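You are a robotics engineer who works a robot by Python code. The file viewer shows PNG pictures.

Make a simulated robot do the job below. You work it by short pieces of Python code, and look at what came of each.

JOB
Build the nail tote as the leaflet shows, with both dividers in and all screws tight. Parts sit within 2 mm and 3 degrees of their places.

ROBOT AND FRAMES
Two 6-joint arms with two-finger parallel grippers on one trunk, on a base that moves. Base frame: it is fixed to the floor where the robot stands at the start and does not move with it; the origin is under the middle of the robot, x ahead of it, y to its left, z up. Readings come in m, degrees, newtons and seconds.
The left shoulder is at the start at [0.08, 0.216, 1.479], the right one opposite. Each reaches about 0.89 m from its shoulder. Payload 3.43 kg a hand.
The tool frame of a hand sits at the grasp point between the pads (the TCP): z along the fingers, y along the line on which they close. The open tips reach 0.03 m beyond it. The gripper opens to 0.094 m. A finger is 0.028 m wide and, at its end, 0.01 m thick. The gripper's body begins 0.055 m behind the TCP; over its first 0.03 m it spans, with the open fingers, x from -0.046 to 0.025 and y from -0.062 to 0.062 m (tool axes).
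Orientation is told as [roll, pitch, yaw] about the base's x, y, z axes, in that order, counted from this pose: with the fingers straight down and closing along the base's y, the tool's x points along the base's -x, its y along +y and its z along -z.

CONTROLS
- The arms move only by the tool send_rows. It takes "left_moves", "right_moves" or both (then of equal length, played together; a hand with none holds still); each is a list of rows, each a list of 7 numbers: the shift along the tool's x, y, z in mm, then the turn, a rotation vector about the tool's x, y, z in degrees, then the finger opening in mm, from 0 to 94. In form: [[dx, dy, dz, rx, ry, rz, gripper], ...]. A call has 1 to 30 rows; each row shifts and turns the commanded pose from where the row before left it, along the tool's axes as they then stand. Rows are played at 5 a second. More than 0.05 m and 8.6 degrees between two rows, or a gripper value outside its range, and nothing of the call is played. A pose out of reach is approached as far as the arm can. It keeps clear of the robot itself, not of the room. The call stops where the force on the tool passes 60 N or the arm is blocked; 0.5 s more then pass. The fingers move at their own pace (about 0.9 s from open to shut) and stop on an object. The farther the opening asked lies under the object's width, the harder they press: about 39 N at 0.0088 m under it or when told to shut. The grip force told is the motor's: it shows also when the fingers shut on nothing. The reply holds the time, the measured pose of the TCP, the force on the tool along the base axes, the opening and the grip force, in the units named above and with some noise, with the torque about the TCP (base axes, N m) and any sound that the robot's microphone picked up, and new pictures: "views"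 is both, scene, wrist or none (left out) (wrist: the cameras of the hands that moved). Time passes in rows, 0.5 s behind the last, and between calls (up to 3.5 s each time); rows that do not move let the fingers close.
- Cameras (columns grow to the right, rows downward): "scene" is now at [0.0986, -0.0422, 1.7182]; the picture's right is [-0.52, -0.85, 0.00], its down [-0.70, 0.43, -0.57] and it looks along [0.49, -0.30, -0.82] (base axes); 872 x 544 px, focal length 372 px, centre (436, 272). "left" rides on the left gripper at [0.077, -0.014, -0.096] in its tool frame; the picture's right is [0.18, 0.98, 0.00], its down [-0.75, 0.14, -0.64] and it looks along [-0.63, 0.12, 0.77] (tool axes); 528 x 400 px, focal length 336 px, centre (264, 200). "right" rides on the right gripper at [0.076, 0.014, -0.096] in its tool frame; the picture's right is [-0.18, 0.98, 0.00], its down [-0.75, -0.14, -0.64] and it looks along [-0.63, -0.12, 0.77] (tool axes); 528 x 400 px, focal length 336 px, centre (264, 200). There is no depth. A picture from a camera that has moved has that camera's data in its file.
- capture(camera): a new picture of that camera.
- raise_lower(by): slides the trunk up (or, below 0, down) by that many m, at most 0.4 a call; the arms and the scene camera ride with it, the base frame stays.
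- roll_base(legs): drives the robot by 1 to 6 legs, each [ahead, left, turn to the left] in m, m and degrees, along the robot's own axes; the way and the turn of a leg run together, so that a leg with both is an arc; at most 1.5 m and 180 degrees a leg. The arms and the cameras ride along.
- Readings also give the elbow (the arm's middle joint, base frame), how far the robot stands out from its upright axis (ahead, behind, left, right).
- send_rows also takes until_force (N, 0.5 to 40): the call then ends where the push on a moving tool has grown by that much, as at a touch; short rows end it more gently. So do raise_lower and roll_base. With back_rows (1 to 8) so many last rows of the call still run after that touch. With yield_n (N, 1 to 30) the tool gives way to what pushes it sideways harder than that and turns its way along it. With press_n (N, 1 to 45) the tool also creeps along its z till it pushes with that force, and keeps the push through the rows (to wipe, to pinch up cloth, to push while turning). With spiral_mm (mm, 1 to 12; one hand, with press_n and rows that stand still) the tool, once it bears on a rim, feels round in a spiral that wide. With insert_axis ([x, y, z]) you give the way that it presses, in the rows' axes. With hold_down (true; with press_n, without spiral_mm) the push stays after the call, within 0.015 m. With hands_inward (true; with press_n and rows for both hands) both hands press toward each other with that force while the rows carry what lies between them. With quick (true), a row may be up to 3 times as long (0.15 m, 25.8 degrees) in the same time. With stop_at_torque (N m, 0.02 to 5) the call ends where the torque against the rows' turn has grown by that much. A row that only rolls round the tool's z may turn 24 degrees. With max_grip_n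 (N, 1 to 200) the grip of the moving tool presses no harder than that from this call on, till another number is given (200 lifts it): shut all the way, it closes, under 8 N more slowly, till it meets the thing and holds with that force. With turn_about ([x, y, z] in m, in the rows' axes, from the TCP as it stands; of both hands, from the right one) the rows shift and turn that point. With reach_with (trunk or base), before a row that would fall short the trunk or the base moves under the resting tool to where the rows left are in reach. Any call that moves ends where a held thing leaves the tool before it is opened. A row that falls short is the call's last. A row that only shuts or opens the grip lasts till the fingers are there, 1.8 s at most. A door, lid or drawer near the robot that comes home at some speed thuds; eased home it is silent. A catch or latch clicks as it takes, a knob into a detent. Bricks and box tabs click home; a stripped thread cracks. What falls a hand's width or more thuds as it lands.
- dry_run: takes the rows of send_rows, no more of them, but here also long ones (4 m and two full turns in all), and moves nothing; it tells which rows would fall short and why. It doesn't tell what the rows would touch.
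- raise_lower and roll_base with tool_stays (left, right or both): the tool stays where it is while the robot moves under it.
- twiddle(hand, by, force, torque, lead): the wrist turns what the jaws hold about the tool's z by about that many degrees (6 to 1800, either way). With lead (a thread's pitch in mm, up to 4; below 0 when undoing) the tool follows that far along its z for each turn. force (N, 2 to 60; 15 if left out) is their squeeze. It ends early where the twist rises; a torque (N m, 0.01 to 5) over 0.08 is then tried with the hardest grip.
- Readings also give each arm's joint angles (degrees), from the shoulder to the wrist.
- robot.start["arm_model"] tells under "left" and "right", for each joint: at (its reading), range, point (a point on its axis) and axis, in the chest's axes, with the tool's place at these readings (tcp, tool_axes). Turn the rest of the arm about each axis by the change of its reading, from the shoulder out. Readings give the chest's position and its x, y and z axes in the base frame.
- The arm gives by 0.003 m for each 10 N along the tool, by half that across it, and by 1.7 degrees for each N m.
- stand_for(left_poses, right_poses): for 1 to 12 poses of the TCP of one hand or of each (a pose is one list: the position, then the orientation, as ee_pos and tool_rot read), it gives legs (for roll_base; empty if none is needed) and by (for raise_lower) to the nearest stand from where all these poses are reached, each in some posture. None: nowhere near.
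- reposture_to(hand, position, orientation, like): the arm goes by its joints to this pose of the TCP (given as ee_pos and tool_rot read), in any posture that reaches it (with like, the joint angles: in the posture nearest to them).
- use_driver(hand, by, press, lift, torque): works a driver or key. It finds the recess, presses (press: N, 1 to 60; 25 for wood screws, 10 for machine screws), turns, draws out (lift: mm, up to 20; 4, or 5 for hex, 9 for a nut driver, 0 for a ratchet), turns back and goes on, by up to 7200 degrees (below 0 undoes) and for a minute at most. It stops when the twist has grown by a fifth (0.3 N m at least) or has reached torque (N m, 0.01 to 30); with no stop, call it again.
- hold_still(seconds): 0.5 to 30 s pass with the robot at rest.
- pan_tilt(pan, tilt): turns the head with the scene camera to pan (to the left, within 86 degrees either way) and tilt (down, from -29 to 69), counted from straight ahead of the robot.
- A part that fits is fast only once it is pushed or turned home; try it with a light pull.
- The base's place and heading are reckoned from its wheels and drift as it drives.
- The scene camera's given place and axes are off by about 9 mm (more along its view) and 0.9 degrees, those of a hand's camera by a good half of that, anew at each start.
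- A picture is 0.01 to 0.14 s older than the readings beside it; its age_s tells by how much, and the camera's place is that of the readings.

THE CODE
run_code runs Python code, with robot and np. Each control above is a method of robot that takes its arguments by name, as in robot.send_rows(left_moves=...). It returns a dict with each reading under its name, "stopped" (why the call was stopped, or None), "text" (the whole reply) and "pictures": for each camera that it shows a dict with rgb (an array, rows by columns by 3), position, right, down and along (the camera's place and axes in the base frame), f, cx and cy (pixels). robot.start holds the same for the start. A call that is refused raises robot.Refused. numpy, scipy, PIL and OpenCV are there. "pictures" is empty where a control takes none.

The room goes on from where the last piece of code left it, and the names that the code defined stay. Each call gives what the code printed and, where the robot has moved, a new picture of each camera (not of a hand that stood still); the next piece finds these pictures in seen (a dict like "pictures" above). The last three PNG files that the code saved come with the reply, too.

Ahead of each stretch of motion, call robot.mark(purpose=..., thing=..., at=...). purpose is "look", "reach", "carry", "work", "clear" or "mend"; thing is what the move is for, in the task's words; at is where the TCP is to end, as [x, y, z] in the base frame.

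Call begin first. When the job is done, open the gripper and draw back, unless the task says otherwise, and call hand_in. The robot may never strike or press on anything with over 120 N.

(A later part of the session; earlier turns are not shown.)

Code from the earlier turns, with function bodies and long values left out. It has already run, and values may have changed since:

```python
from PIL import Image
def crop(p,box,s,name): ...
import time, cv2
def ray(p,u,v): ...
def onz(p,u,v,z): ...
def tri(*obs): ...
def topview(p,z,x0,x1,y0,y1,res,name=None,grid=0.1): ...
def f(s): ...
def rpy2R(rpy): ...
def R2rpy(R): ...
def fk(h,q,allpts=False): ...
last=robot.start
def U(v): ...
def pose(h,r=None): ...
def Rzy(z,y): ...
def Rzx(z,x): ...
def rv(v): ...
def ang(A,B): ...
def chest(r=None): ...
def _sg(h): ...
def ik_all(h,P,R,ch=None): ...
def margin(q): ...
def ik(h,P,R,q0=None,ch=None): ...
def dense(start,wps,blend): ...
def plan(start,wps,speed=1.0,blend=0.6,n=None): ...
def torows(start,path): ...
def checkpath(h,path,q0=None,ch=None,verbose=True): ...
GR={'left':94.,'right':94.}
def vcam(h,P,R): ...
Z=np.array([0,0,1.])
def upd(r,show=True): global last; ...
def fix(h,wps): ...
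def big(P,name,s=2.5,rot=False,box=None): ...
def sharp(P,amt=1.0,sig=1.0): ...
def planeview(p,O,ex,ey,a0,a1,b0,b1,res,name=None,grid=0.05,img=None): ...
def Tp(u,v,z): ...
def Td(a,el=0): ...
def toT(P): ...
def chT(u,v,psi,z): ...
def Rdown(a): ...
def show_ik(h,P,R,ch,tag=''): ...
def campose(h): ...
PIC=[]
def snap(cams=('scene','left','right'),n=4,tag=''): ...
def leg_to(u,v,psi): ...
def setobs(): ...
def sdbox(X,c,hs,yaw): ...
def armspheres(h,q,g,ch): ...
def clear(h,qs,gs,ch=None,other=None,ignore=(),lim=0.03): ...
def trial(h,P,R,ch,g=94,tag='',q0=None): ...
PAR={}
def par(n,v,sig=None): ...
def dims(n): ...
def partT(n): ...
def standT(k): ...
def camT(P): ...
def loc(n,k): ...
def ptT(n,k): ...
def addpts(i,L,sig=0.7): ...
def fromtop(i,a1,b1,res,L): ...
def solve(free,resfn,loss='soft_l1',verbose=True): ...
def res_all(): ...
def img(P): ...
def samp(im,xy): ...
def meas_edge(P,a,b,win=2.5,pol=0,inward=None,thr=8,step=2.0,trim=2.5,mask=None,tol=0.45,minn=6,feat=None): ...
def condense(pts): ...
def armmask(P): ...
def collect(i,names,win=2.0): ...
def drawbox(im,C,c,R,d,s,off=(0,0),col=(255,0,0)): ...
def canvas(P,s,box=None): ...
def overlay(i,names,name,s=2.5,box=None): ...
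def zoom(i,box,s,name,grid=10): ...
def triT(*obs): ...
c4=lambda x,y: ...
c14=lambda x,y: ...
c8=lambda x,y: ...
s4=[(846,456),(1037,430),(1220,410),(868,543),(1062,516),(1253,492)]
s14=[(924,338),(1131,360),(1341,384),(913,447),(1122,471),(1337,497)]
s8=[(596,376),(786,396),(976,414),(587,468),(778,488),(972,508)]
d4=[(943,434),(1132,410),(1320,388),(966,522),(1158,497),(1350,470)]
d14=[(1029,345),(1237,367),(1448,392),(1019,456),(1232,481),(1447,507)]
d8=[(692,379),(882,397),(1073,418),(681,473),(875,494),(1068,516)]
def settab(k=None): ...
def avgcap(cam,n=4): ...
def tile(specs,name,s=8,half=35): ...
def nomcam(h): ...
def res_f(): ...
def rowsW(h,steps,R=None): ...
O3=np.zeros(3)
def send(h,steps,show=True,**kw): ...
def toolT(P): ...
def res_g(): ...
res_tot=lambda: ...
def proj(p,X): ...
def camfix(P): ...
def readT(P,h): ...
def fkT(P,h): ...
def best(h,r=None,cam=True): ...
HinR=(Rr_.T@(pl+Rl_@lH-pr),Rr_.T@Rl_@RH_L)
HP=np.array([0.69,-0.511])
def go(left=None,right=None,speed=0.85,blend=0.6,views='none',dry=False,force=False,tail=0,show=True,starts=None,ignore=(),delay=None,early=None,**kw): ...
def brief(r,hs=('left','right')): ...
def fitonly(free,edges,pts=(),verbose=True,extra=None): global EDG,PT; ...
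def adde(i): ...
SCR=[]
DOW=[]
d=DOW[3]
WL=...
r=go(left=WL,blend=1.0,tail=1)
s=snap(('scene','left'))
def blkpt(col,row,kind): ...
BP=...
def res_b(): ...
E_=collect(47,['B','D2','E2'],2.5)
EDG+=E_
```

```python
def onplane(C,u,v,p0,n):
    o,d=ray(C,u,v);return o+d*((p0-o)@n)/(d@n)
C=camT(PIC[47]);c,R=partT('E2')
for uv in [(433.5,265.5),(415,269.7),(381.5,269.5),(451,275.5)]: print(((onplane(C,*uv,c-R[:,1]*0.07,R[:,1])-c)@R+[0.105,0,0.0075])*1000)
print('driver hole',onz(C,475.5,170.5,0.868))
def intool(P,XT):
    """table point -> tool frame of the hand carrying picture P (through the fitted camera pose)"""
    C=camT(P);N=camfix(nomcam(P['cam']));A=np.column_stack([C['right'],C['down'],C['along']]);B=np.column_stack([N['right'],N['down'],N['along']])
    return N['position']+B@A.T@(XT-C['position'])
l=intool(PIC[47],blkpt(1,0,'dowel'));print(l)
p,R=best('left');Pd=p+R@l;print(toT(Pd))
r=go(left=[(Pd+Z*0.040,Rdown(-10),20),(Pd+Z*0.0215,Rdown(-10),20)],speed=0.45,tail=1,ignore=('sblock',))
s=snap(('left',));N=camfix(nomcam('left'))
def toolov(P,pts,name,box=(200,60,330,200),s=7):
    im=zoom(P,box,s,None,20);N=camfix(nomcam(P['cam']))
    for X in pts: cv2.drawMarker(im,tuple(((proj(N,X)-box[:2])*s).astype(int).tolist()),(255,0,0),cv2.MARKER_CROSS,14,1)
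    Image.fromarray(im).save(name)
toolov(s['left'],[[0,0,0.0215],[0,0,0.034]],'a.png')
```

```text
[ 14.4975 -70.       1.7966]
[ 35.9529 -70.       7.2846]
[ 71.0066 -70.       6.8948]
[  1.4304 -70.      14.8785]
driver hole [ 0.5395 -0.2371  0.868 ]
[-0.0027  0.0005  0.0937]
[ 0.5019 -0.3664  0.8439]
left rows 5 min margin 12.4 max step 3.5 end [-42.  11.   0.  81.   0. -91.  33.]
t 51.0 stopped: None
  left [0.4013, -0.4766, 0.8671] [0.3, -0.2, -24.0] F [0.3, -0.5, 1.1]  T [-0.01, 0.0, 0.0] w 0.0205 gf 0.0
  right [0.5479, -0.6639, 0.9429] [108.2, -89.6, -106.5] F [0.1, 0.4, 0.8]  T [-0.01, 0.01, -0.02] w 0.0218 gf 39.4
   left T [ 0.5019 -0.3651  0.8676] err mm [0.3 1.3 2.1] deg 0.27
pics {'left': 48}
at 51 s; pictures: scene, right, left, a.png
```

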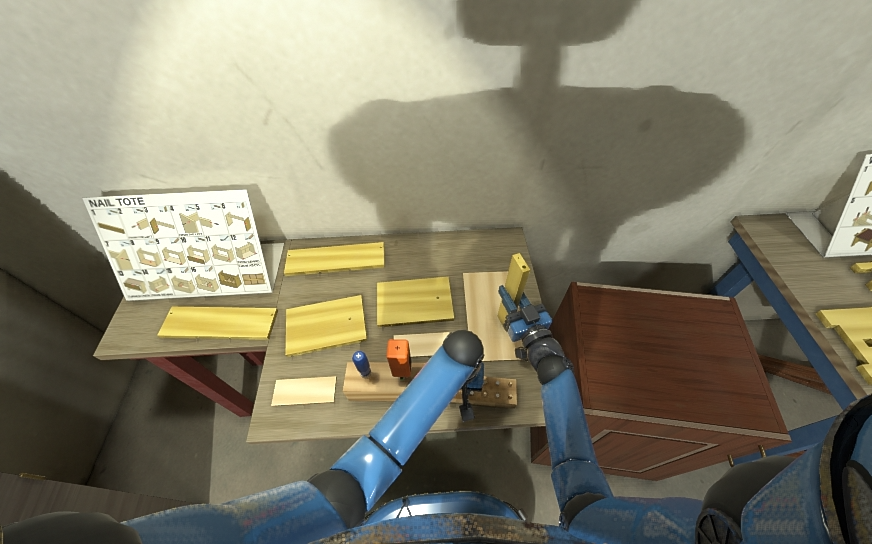

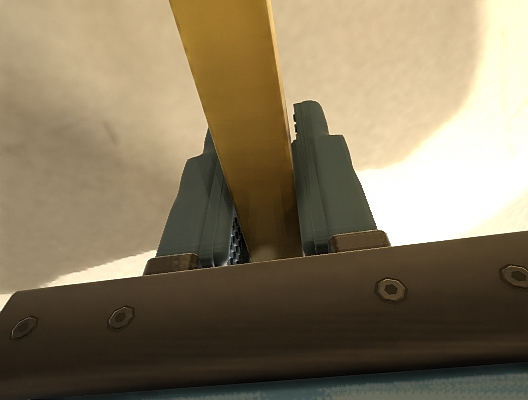

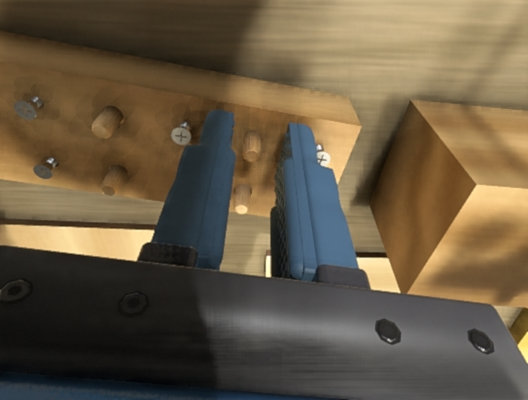

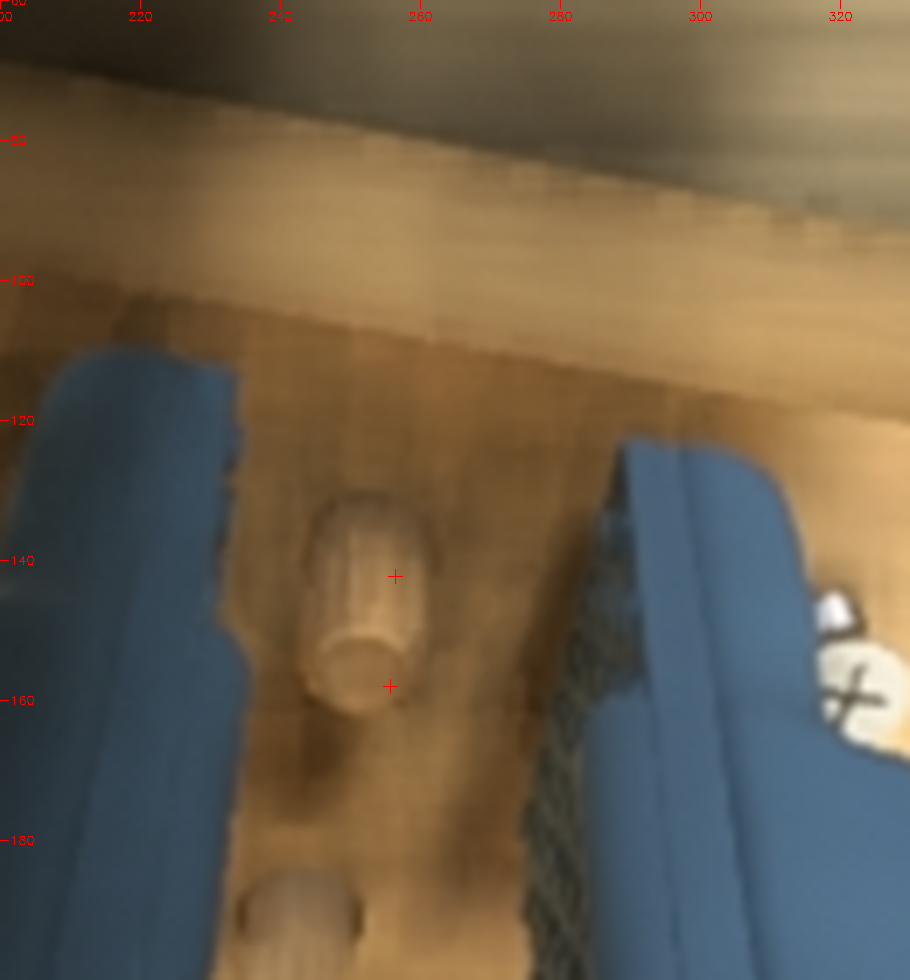

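```python
CMD={}
def applyrows(st,rows):
    P,R=st
    for w in rows: P=P+R@np.array(w[:3])/1000;R=R@rv(w[3:6])
    return P,R
def cmd(h): return CMD[h] if h in CMD else best(h)
def sendrows(rows,show=True,**kw):
    st={h:cmd(h) for h in rows}
    r=robot.send_rows(**{h+'_moves':rows[h] for h in rows},**kw);upd(r,show)
    special=any(k in kw for k in ('press_n','yield_n','spiral_mm','turn_about'))
    for h in rows:
        GR[h]=rows[h][-1][6]
        if r['stopped'] or special: CMD.pop(h,None)
        else: CMD[h]=applyrows(st[h],rows[h])
    if r['stopped']: CMD.clear()
    return r
def send(h,steps,show=True,**kw): return sendrows({h:rowsW(h,steps,cmd(h)[1])},show,**kw)
def go(left=None,right=None,speed=0.85,blend=0.6,views='none',dry=False,force=False,tail=0,show=True,starts=None,ignore=(),delay=None,early=None,**kw):
    W={h:fix(h,w) for h,w in (('left',left),('right',right)) if w};delay=delay or {};early=early or {}
    st={h:(starts[h] if starts and h in starts else cmd(h))+(GR[h],) for h in W}
    n=max(len(plan(st[h],W[h],speed,blend))+delay.get(h,0)+early.get(h,0) for h in W)
    paths={}
    for h in W:
        p=plan(st[h],W[h],speed,blend,n-delay.get(h,0)-early.get(h,0));paths[h]=[st[h]]*delay.get(h,0)+p+[p[-1]]*early.get(h,0)
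    ok=True;QS={}
    for h in W:
        QS[h]=checkpath(h,paths[h],verbose=show or dry)
        if QS[h] is None or min(margin(q) for q in QS[h])<0.5: ok=False
        elif np.abs(np.diff(np.array([last[h+'_joint angles']]+QS[h]),axis=0)).max()>45: ok=False;print('joint jump',h)
    if all(QS[h] is not None for h in W):
        for h in W:
            oh='right' if h=='left' else 'left'
            other=list(zip(QS[oh],[p[2] for p in paths[oh]])) if oh in W else [(np.array(last[oh+'_joint angles']),GR[oh])]
            c=clear(h,QS[h],[p[2] for p in paths[h]],other=other,ignore=ignore)
            if c and (show or dry): print('  near:',c)
            if any(v[0]<0 and not v[1].startswith('finger') for v in c.values()): ok=False;print('  CLASH',h,c)
    rows={h:torows(st[h],paths[h]) for h in W}
    for h in W: rows[h]+= [[0,0,0,0,0,0,rows[h][-1][6]]]*tail
    n+=tail
    if dry:
        if n<=30: print(robot.dry_run(**{h+'_moves':rows[h] for h in W})['text'][:900])
        return paths
    if not ok and not force: raise RuntimeError('path not ok')
    for i in range(0,n,30):
        r=sendrows({h:rows[h][i:i+30] for h in W},False,views=views if i+30>=n else 'none',**kw)
        if r['stopped']: break
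    if show:
        brief(r)
        for h in W:
            p,R=best(h);print('  ',h,'T',toT(p),'err mm',((p-W[h][-1][0])*1000).round(1),'deg %.2f'%ang(R,W[h][-1][1]))
    return r
def fix(h,wps):
    out=[];P,R=cmd(h);g=GR[h]
    for w in wps:
        w=list(w)+[None]*(3-len(w))
        P=P if w[0] is None else np.array(w[0],float);R=R if w[1] is None else w[1];g=g if w[2] is None else float(w[2])
        out.append((P,R,g))
    return out
def trunk(by,**kw):
    r=upd(robot.raise_lower(by=float(by),**kw));CMD.clear();print('chest',toT(r['chest position']));return r
p,R=best('left')
r=send('left',[(R@[0,-0.0017,0.0022],O3,20),(O3,O3,0),(O3,O3,0),(O3,O3,0)])
s=snap(('left',));toolov(s['left'],[[0,0,0.0215],[0,0,0.034]],'a.png');print(toT(best('left')[0]))
# handle top from the head camera
pr,Rr_=best('right');cHo=pr+Rr_@HinR[0];RHo=Rr_@HinR[1];print(toT(cHo),RHo)
Rs,t=standT(3)
im,off=canvas(PIC[46],14,(495,245,545,290));drawbox(im,camT(PIC[46]),Rs@cHo+t,Rs@RHo,dims('H'),14,off);Image.fromarray(im).save('b.png')
```

```text
t 52.5 stopped: None
  left [0.4003, -0.4771, 0.8654] [0.2, -0.2, -24.0] F [-1.2, 0.9, 3.4] [-0.3, 0.2, 1.16] T [0.01, -0.01, 0.02] w 0.0061 gf 39.3
  right [0.5479, -0.6638, 0.9429] [109.9, -89.6, -108.2] F [0.1, 0.4, 0.7] [0.0, 0.14, 0.92] T [-0.01, -0.05, 0.02] w 0.0218 gf 39.3
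pics {'left': 49}
[ 0.5017 -0.3668  0.8657]
[ 0.6921 -0.5122  0.9407] [[ 0.0005  0.9997 -0.0244]
 [-0.0007  0.0244  0.9997]
 [ 1.     -0.0004  0.0007]]
at 53 s; pictures: scene, left, a.png, b.png
```

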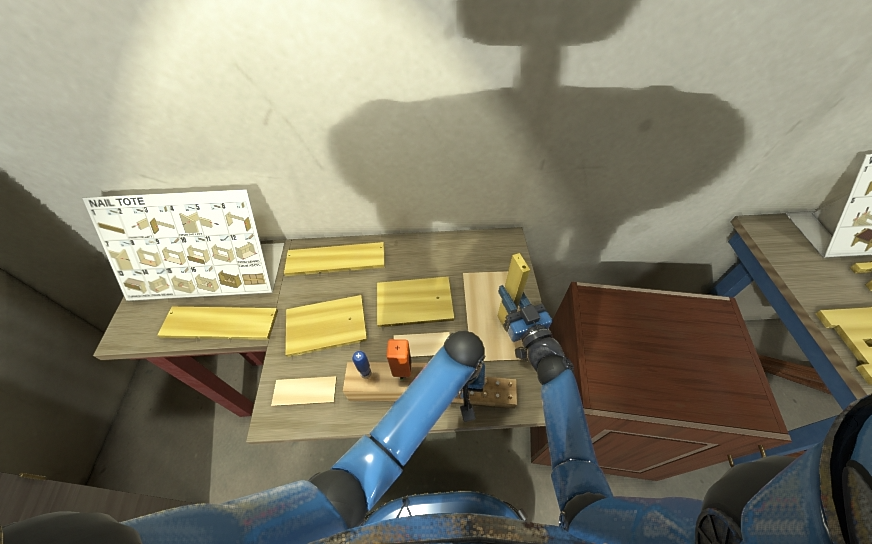

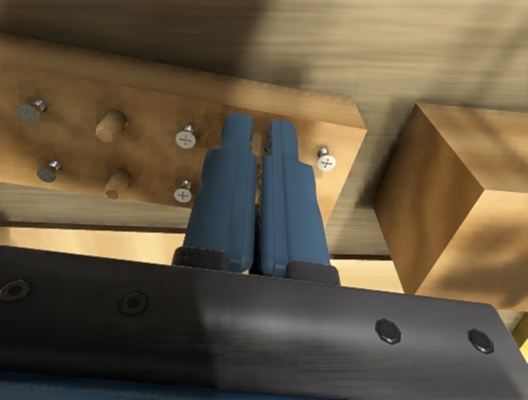

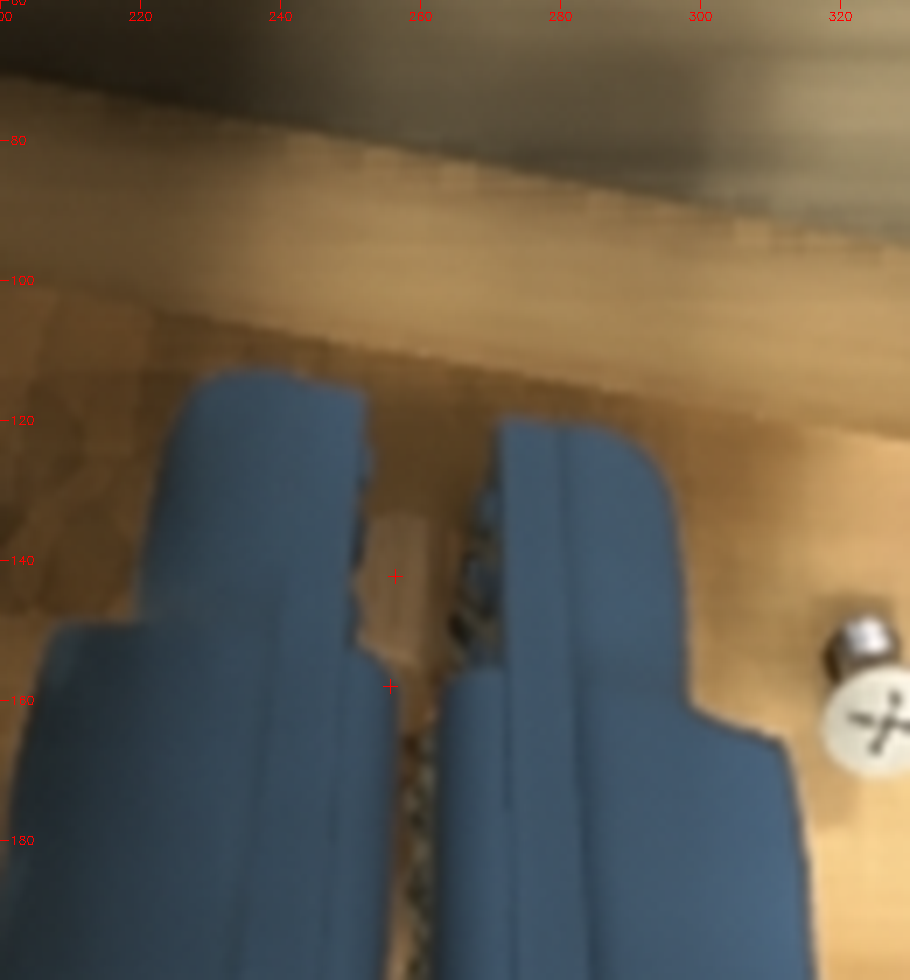

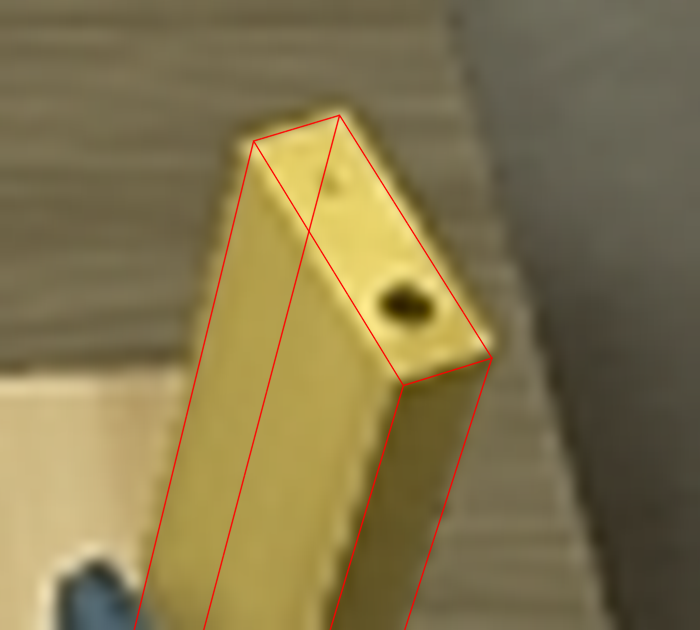

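```python
hole=cHo+RHo@[0.135,-0.013,0];print(toT(hole))
p,R=cmd('left')
robot.mark(purpose='carry',thing='dowel',at=(hole+Z*0.04).tolist())
tl=lambda a,az=-41:rv(Td(az+90)*-a)
WL=[(p+Z*0.045,None),(Tp(0.57,-0.41,1.02),tl(5)@Rdown(-10)),(Tp(0.625,-0.46,1.145),tl(6)@Rdown(-10)),(hole+Z*0.072,Rdown(-10))]
r=go(left=WL,speed=0.7,blend=0.5,tail=1,ignore=('sblock',))
s=snap();toolov(s['left'],[[0,0,0.0215],[0,0,0.0515],[0,0,0.072]],'a.png',(190,60,330,200))
zoom(s['scene']['id'],(470,200,570,300),9,'b.png')
```

```text
[ 0.6796 -0.5158  1.0757]
left rows 13 min margin -2.0 max step 16.9 end [ -41.   62.    0.   43.    0. -104.   32.]
Traceback (most recent call last):
  File "code50", line 7, in <module>
    r=go(left=WL,speed=0.7,blend=0.5,tail=1,ignore=('sblock',))
  File "code49", line 44, in go
    if not ok and not force: raise RuntimeError('path not ok')
                             ^^^^^^^^^^^^^^^^^^^^^^^^^^^^^^^^^
RuntimeError: path not ok
at 53 s; pictures: none, as the robot has not moved
```

```python
WL=[(p+Z*0.045,None),(Tp(0.57,-0.41,1.02),tl(9)@Rdown(-10)),(Tp(0.635,-0.47,1.145),tl(8)@Rdown(-10)),(hole+Z*0.072,Rdown(-10))]
pa=go(left=WL,speed=0.7,blend=0.5,dry=True,ignore=('sblock',))
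for (P_,R_,g),q in zip(pa['left'],checkpath('left',pa['left'])): print(toT(P_+R_[:,2]*0.052).round(3),q.round(0))
```

```text
left rows 13 min margin 1.1 max step 18.1 end [ -41.   62.    0.   43.    0. -104.   32.]
every row is in reach
left rows 13 min margin 1.1 max step 18.1 end [ -41.   62.    0.   43.    0. -104.   32.]
[ 0.502 -0.367  0.831] [-43.  10.   0.  84.  -0. -95.  33.]
[ 0.507 -0.37   0.863] [ -42.   11.    0.   89.   -0. -100.   33.]
[ 0.524 -0.381  0.891] [ -42.   13.    0.   91.   -0. -102.   32.]
[ 0.542 -0.393  0.917] [ -41.   16.    0.   92.   -0. -103.   32.]
[ 0.56  -0.404  0.944] [ -41.   18.    0.   93.   -0. -105.   31.]
[ 0.576 -0.416  0.971] [ -41.   22.    0.   93.   -0. -106.   31.]
[ 0.591 -0.429  0.997] [ -41.   26.    0.   91.   -0. -108.   31.]
[ 0.605 -0.442  1.024] [ -41.   30.    0.   89.   -0. -111.   31.]
[ 0.618 -0.454  1.051] [ -41.   35.    0.   86.   -0. -113.   31.]
[ 0.632 -0.467  1.077] [ -41.   40.    0.   82.   -0. -114.   31.]
[ 0.651 -0.485  1.093] [ -41.   47.    0.   72.   -0. -113.   31.]
[ 0.671 -0.506  1.095] [ -41.   56.    0.   54.   -0. -108.   32.]
[ 0.68  -0.516  1.096] [ -41.   62.    0.   43.    0. -104.   32.]
at 53 s; pictures: scene
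```

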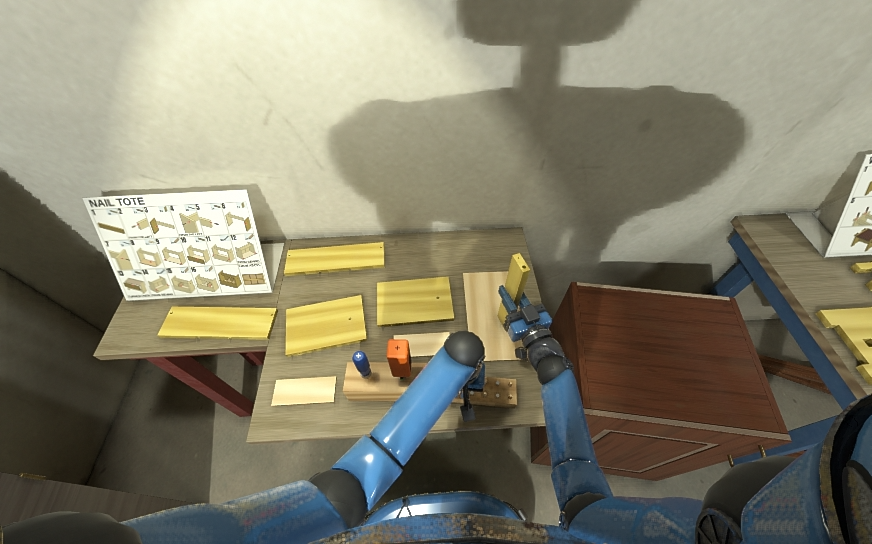

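```python
WL[0]=(p+Z*0.06,None)
r=go(left=WL,speed=0.6,blend=0.4,tail=1,ignore=('sblock',))
s=snap();toolov(s['left'],[[0,0,0.0215],[0,0,0.0515],[0,0,0.072]],'a.png',(190,60,330,200))
zoom(s['scene']['id'],(470,200,570,300),9,'b.png')
```

```text
left rows 15 min margin 0.9 max step 16.5 end [ -41.   62.    0.   43.    0. -104.   32.]
t 55.9 stopped: None
  left [0.5386, -0.6646, 1.1468] [0.0, 0.0, -23.5] F [0.4, -1.3, 0.2]  T [0.02, -0.02, -0.03] w 0.0061 gf 39.2
  right [0.548, -0.664, 0.9429] [104.3, -89.6, -102.7] F [-0.3, 0.9, 1.4]  T [-0.03, -0.01, 0.0] w 0.0218 gf 39.5
   left T [ 0.6806 -0.515   1.1463] err mm [ 1.1  0.5 -1.4] deg 0.39
pics {'scene': 50, 'left': 51, 'right': 52}
at 56 s; pictures: scene, right, left, a.png, b.png
```

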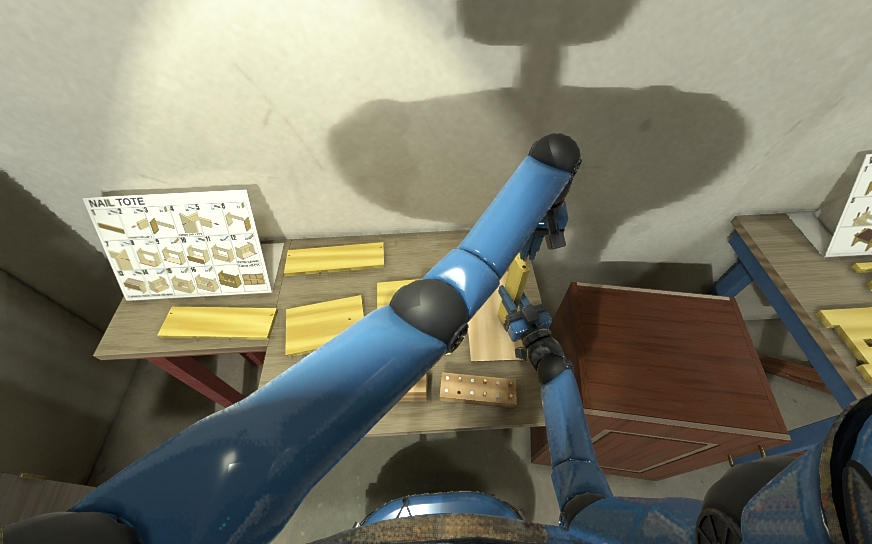

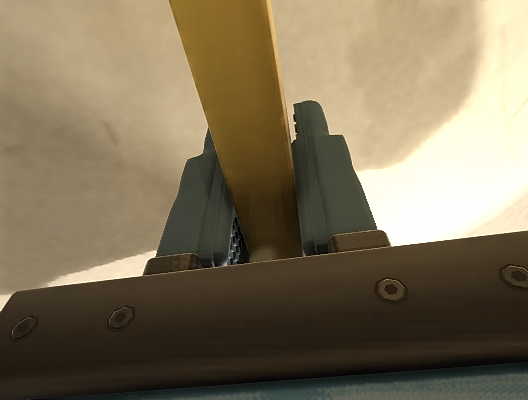

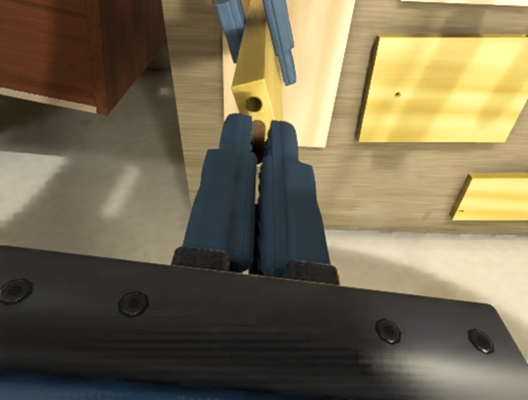

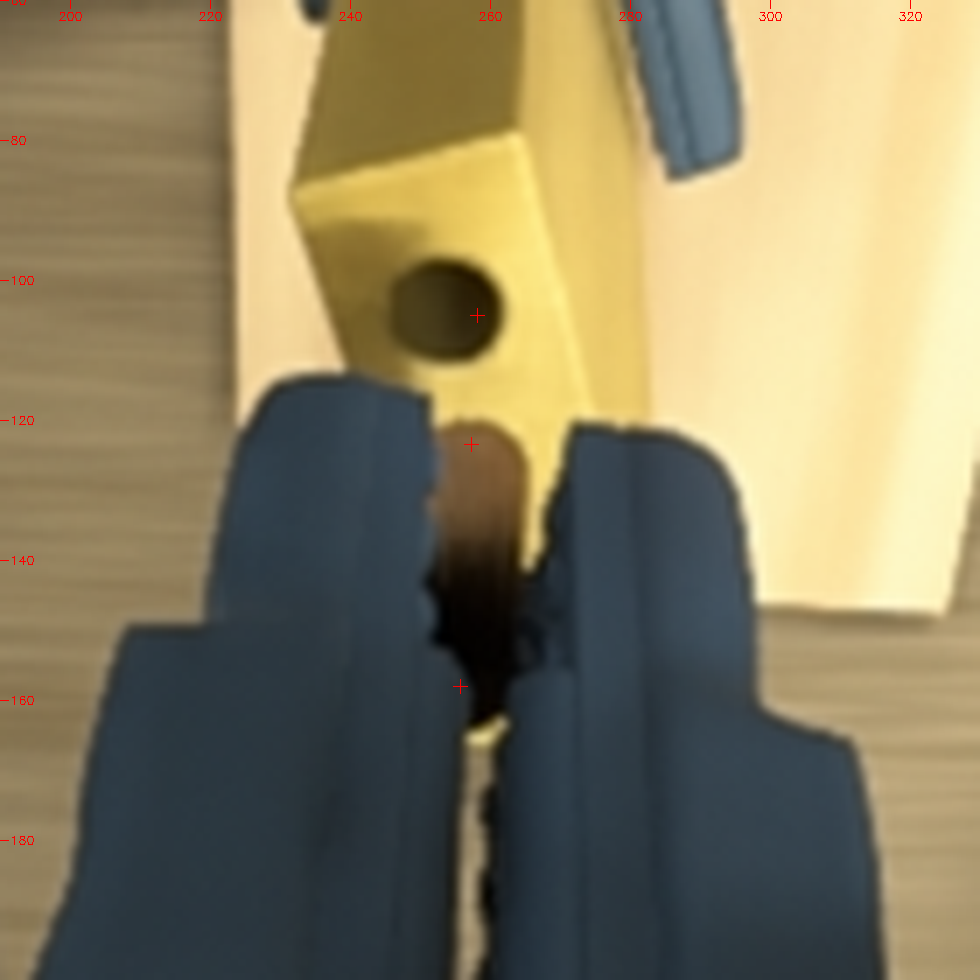

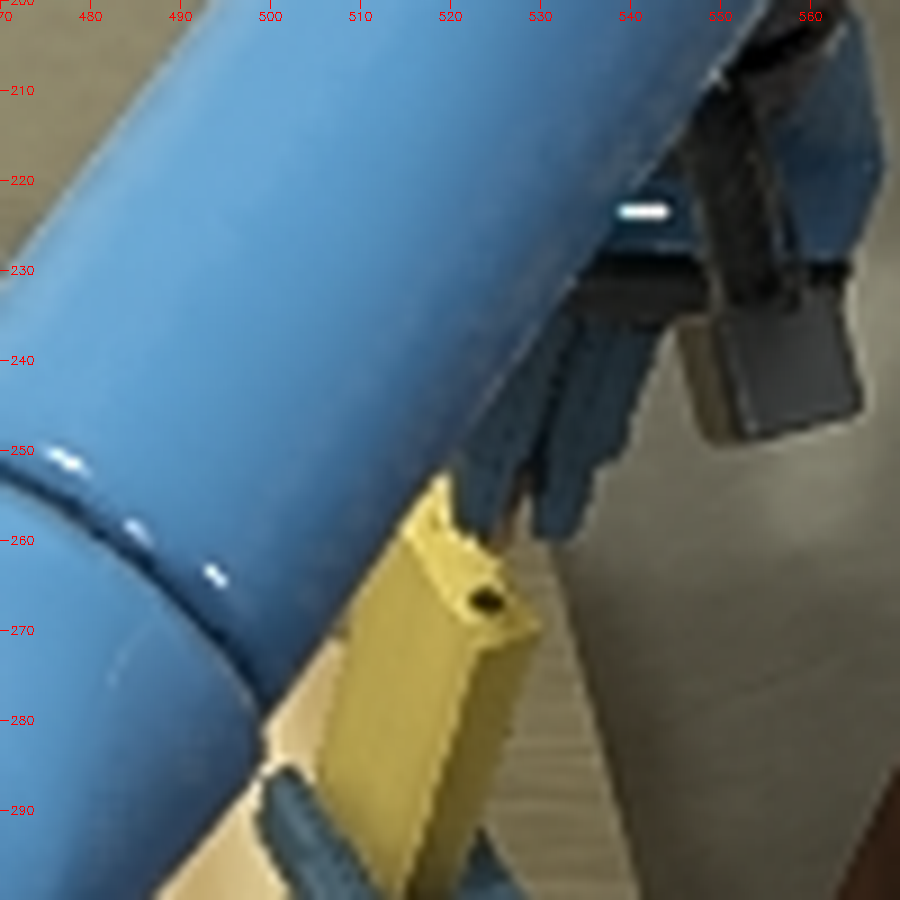

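```python
NL=camfix(nomcam('left'))
pL,RL_=best('left');dz=(hole-pL)@RL_[:,2]
hl=onplane(NL,253.6,104.2,np.array([0,0,dz]),Z);print('hole in tool',hl)
for uv in [(231.5,86.5),(264.3,78.5)]: print(onplane(NL,*uv,np.array([0,0,dz]),Z))
hole_meas=pL+RL_@hl;print(toT(hole_meas),toT(hole))
zoom(49,(0,80,360,220),4,'a.png',20)
Rs,t=standT(3)
for L in (0.0465,0.0515): print(L,proj(camT(PIC[50]),Rs@(pL+RL_@[0,0,L])+t))
```

```text
hole in tool [ 0.0007 -0.0025  0.0706]
[ 0.0078 -0.0149  0.0706]
[0.0148 0.0005 0.0706]
[ 0.6795 -0.5174  1.0757] [ 0.6796 -0.5158  1.0757]
0.0465 [525.8153 260.0147]
0.0515 [525.3854 261.4849]
at 56 s; pictures: a.png
```

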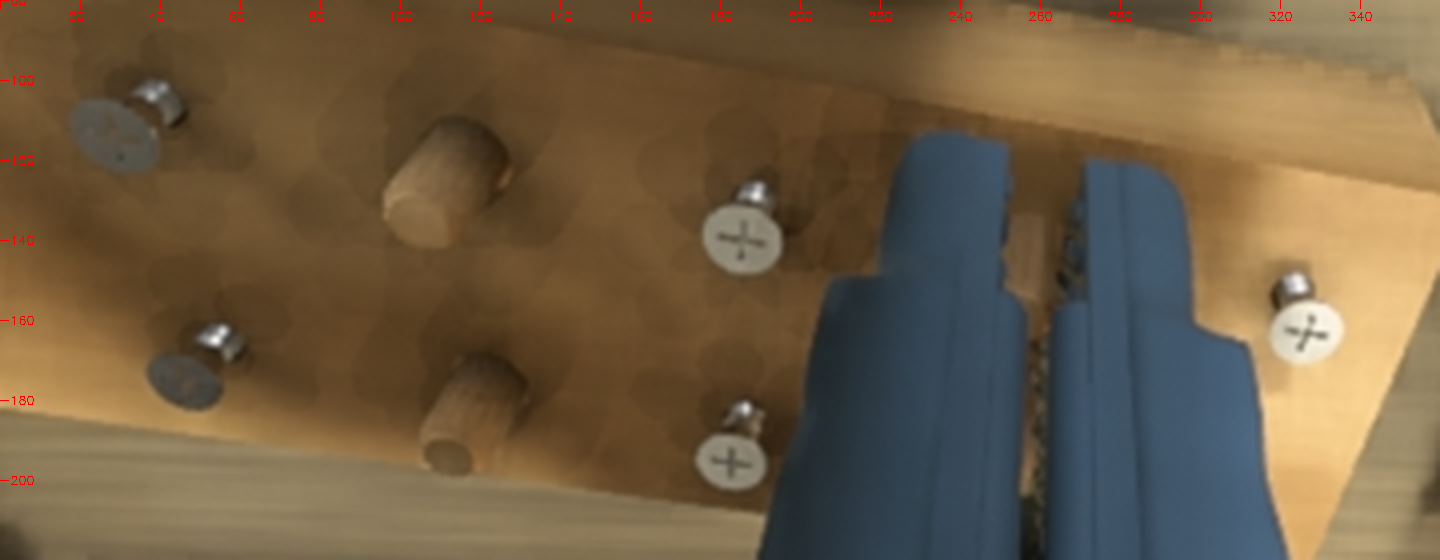

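```python
BP+=[(49,2,0,'screw',185.5,139.6),(49,0,0,'screw',326.5,162.8),(49,2,1,'screw',182.5,195.5),(49,4,0,'screw',29,113.7),(49,4,1,'screw',46,175),(49,3,1,'dowel',112,194.2),(49,3,0,'dowel',103.5,136),(48,1,0,'dowel',251.6,156.3),(48,0,0,'screw',322.5,159.8),(48,2,0,'screw',181,133.5)]
adde(48);adde(49)
fitonly(['blk','blkh','e47','e48','e49'],E_,extra=res_b)
print(intool(PIC[49],blkpt(1,0,'dowel')),intool(PIC[48],blkpt(1,0,'dowel')))
```

```text
rms 1.32
blk [   0.5104   -0.4126 -100.3234] +- [0.0003 0.0002 0.0857]
blkh [0.8324 0.8387 0.8451 0.03  ] +- [0.0008 0.0006 0.0006 0.0001]
e47 [ 0.0019 -0.0001 -0.0006 -0.0623  0.0819  0.0379] +- [0.0003 0.0003 0.0003 0.0616 0.0455 0.0373]
e48 [ 0.002  -0.     -0.0009 -0.033   0.0128 -0.0548] +- [0.0004 0.0003 0.0005 0.0772 0.077  0.0781]
e49 [ 0.0011 -0.0002 -0.0012 -0.0225  0.0496 -0.0181] +- [0.0003 0.0003 0.0004 0.0758 0.0739 0.0681]
[0.0002 0.0006 0.02  ] [ 0.     -0.0015  0.0225]
at 56 s; pictures: none, as the robot has not moved
```

```python
robot.mark(purpose='work',thing='dowel',at=(hole_meas+Z*0.032).tolist())
pc,Rc=cmd('left');pL,RL_=best('left')
r=go(left=[(pc+(hole_meas+Z*0.0535-pL),Rc)],speed=0.25,tail=1)
s=snap(('left',));toolov(s['left'],[[0,0,0.02],[0,0,0.0535]],'a.png',(210,80,310,180))
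```

```text
left rows 2 min margin 11.8 max step 1.4 end [ -42.   61.    0.   41.    0. -102.   32.]
t 56.8 stopped: None
  left [0.5368, -0.6671, 1.1294] [-0.1, -0.1, -23.5] F [0.8, 0.4, -0.2]  T [0.01, 0.0, 0.02] w 0.0061 gf 39.3
  right [0.548, -0.6639, 0.9429] [100.6, -89.8, -99.0] F [-0.2, 0.9, 1.2]  T [0.03, -0.03, -0.02] w 0.0218 gf 38.8
   left T [ 0.6795 -0.5176  1.1287] err mm [ 1.   0.2 -1.9] deg 0.42
pics {'left': 53}
at 57 s; pictures: scene, right, left, a.png
```

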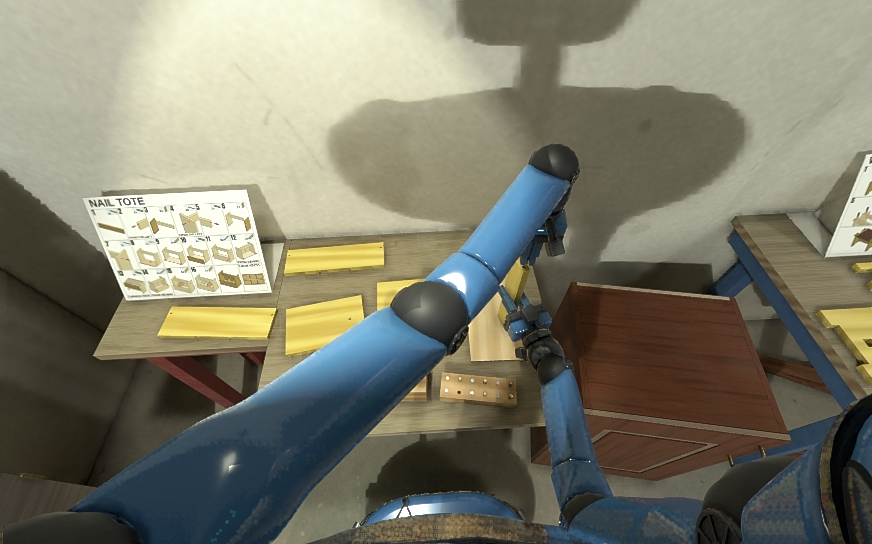

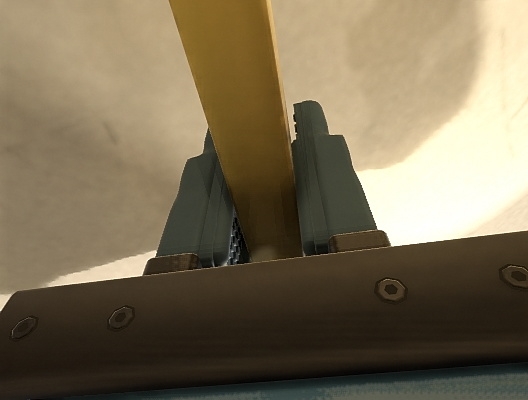

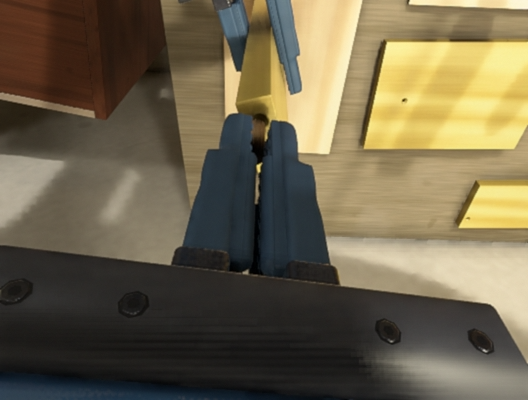

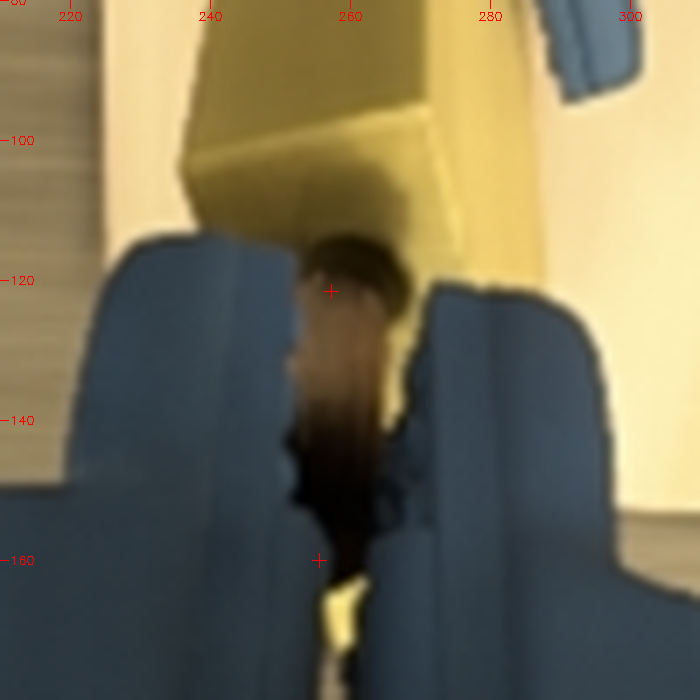

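```python
r=sendrows({'left':[[0,0.9,1.0,0,0,0,0]]},False)
p0=best('left')[0]
r=sendrows({'left':[[0,0,0,0,0,0,0]]*10},press_n=15,spiral_mm=3)
print((best('left')[0]-p0)*1000,'TCP above handle top',(best('left')[0]-hole_meas)[2])
s=snap(('left',));toolov(s['left'],[[0,0,0.02],[0,0,0.0535]],'a.png',(210,80,310,180))
```

```text
t 74.7 stopped: None
  left [0.5351, -0.6645, 1.1194] [-0.3, 0.0, -24.0] F [0.2, -1.0, 7.4] [-1.6, 1.01, 7.68] T [-0.03, -0.04, 0.04] w 0.0061 gf 39.5
  right [0.5489, -0.6643, 0.9426] [154.4, -89.7, -153.0] F [0.7, 1.2, 0.2] [2.13, -1.37, 0.06] T [-0.07, -0.15, -0.07] w 0.0218 gf 39.0
  > the left tool went since the first touch: [-0.0012, 0.0016, -0.002]
[-3.1786  1.4241 -7.7336] TCP above handle top 0.04404326337489772
pics {'left': 54}
at 75 s; pictures: scene, right, left, a.png
```

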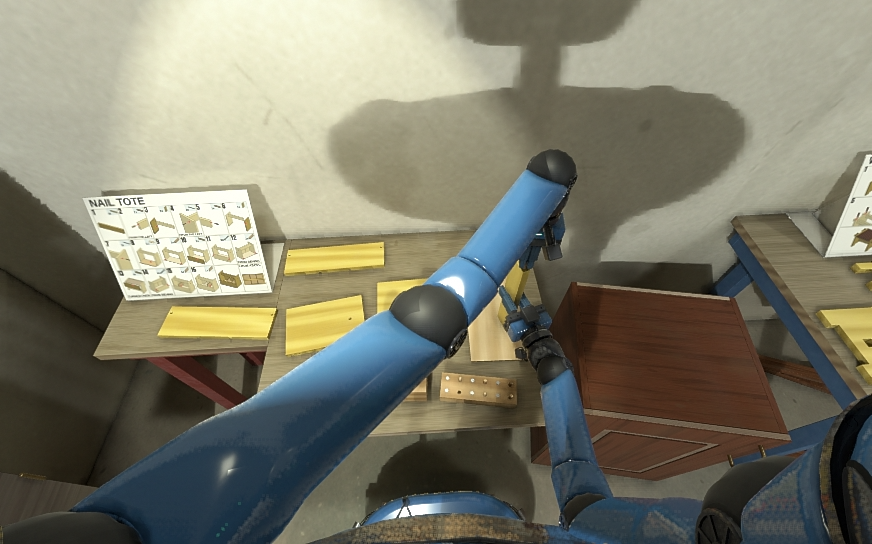

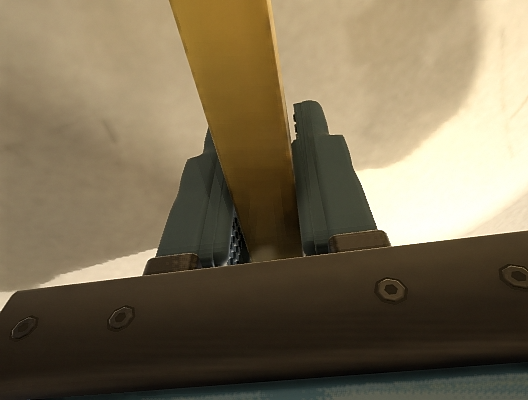

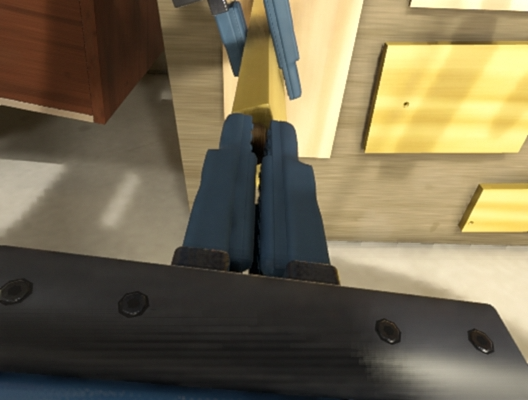

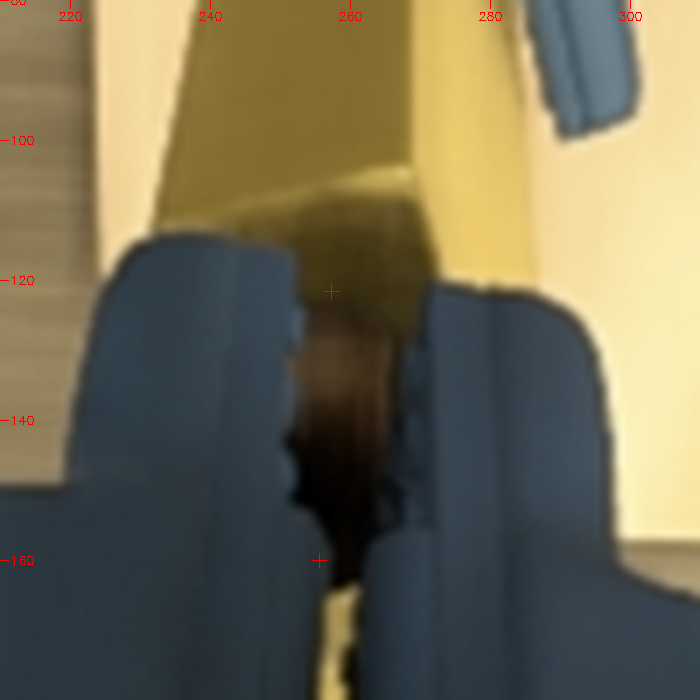

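```python
def rel(): 
    p=best('left')[0];print('L-hole mm',((p-hole_meas)*1000).round(1))
r=sendrows({'left':rowsW('left',[(np.array([0.0012,-0.001,0]),O3,0)]+[(O3,O3,0)]*5)},press_n=16);rel()
```

```text
t 76.1 stopped: None
  left [0.5361, -0.6674, 1.1181] [-0.3, 0.1, -24.0] F [-2.0, 1.5, 16.3] [-1.64, 1.0, 14.35] T [0.07, 0.05, 0.03] w 0.0061 gf 39.0
  right [0.5489, -0.6634, 0.9426] [105.8, -89.5, -104.2] F [3.5, -1.2, 0.2] [2.73, -0.97, 0.07] T [0.06, -0.07, 0.01] w 0.0218 gf 39.4
L-hole mm [-1.  -0.2 41.9]
at 76 s; pictures: scene, right
```

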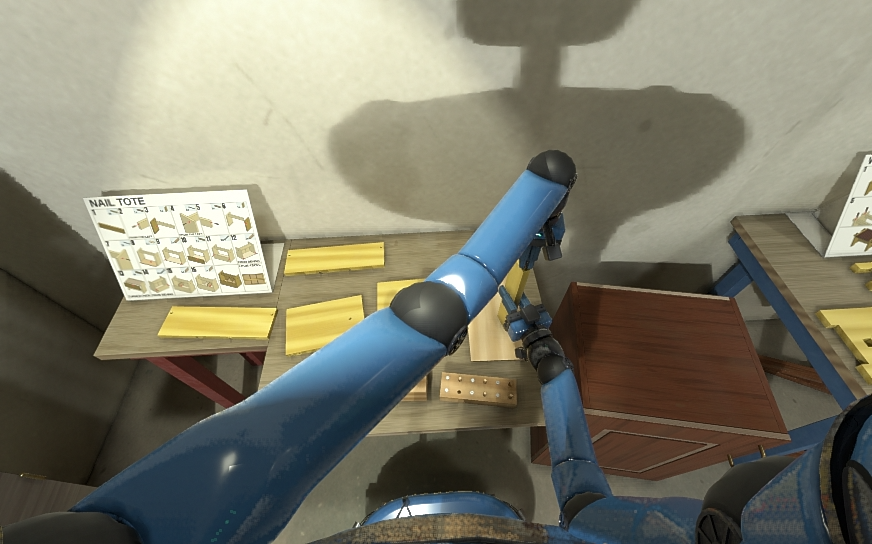

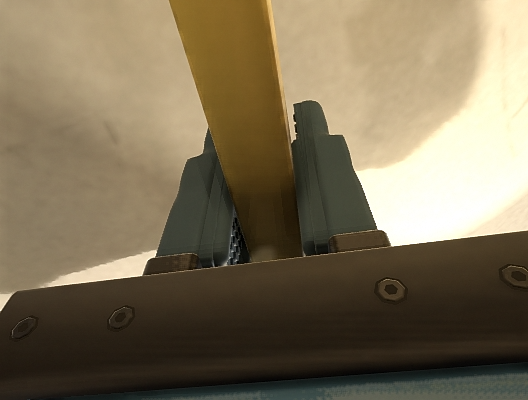

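```python
r=sendrows({'left':rowsW('left',[(np.array([-0.0004,0.0003,0]),O3,0)]+[(O3,O3,0)]*6)},press_n=30);rel()
s=snap(('left',));toolov(s['left'],[[0,0,0.02],[0,0,0.03]],'a.png',(210,80,310,180))
```

```text
t 77.7 stopped: None
  left [0.5363, -0.6665, 1.1059] [-0.1, -0.1, -23.9] F [-1.9, 3.2, 25.4] [-1.07, 2.09, 21.91] T [0.24, -0.02, -0.02] w 0.0062 gf 39.2
  right [0.5488, -0.6632, 0.9425] [111.4, -89.6, -109.8] F [3.4, -3.6, 0.3] [3.49, -2.22, -0.43] T [0.04, 0.25, 0.08] w 0.0218 gf 38.9
L-hole mm [ 0.2  0.  30.2]
pics {'left': 55}
at 78 s; pictures: scene, right, left, a.png
```

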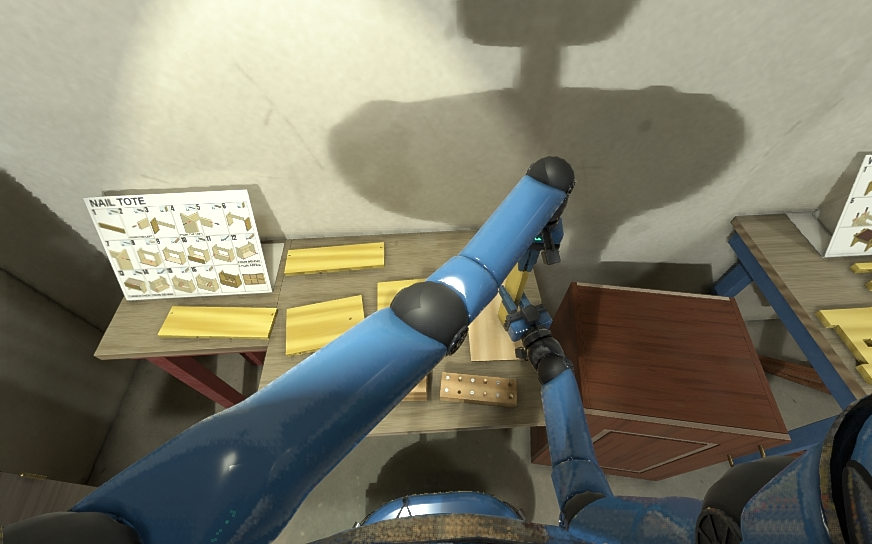

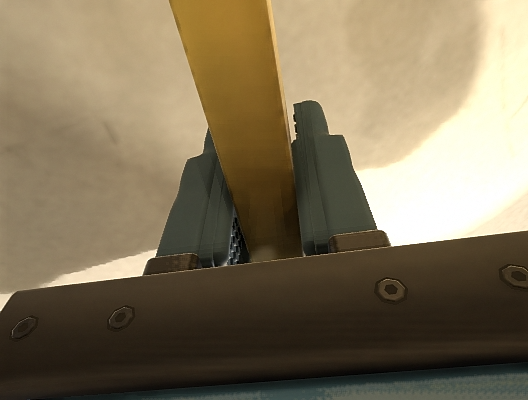

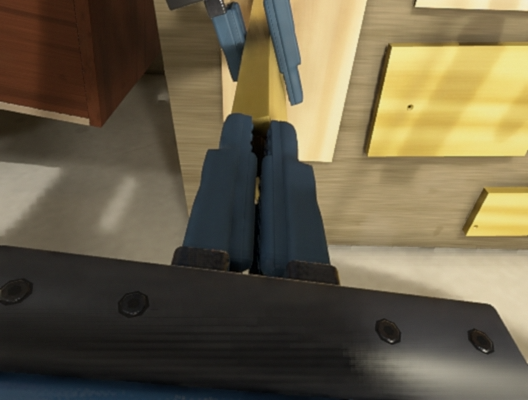

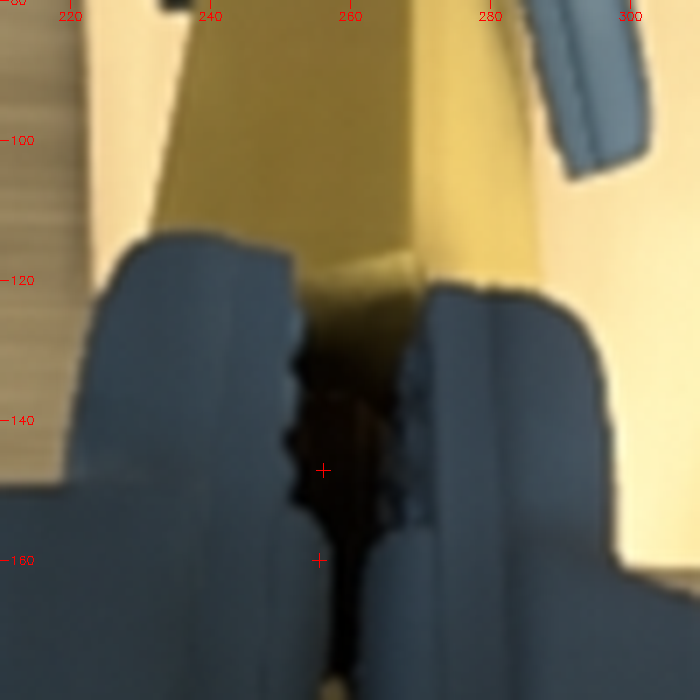

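```python
r=sendrows({'left':rowsW('left',[(Z*0.004,O3,13),(Z*0.005,O3,13),(O3,O3,13)])},False);rel()
s=snap(('left',));toolov(s['left'],[[0,0,0.02],[0,0,0.03]],'a.png',(210,80,310,180));brief(last)
```

```text
L-hole mm [-0.6  1.5 30.3]
pics {'left': 56}
t 78.4 stopped: None
  left [0.5369, -0.665, 1.1067] [-0.1, 0.0, -23.9] F [-1.5, -0.5, 8.8]  T [0.04, -0.06, 0.0] w 0.0131 gf 0.1
  right [0.5478, -0.6632, 0.9436] [131.3, -89.9, -129.7] F [0.9, 1.0, 1.0]  T [-0.06, 0.01, -0.01] w 0.0218 gf 38.7
at 78 s; pictures: scene, right, left, a.png
```

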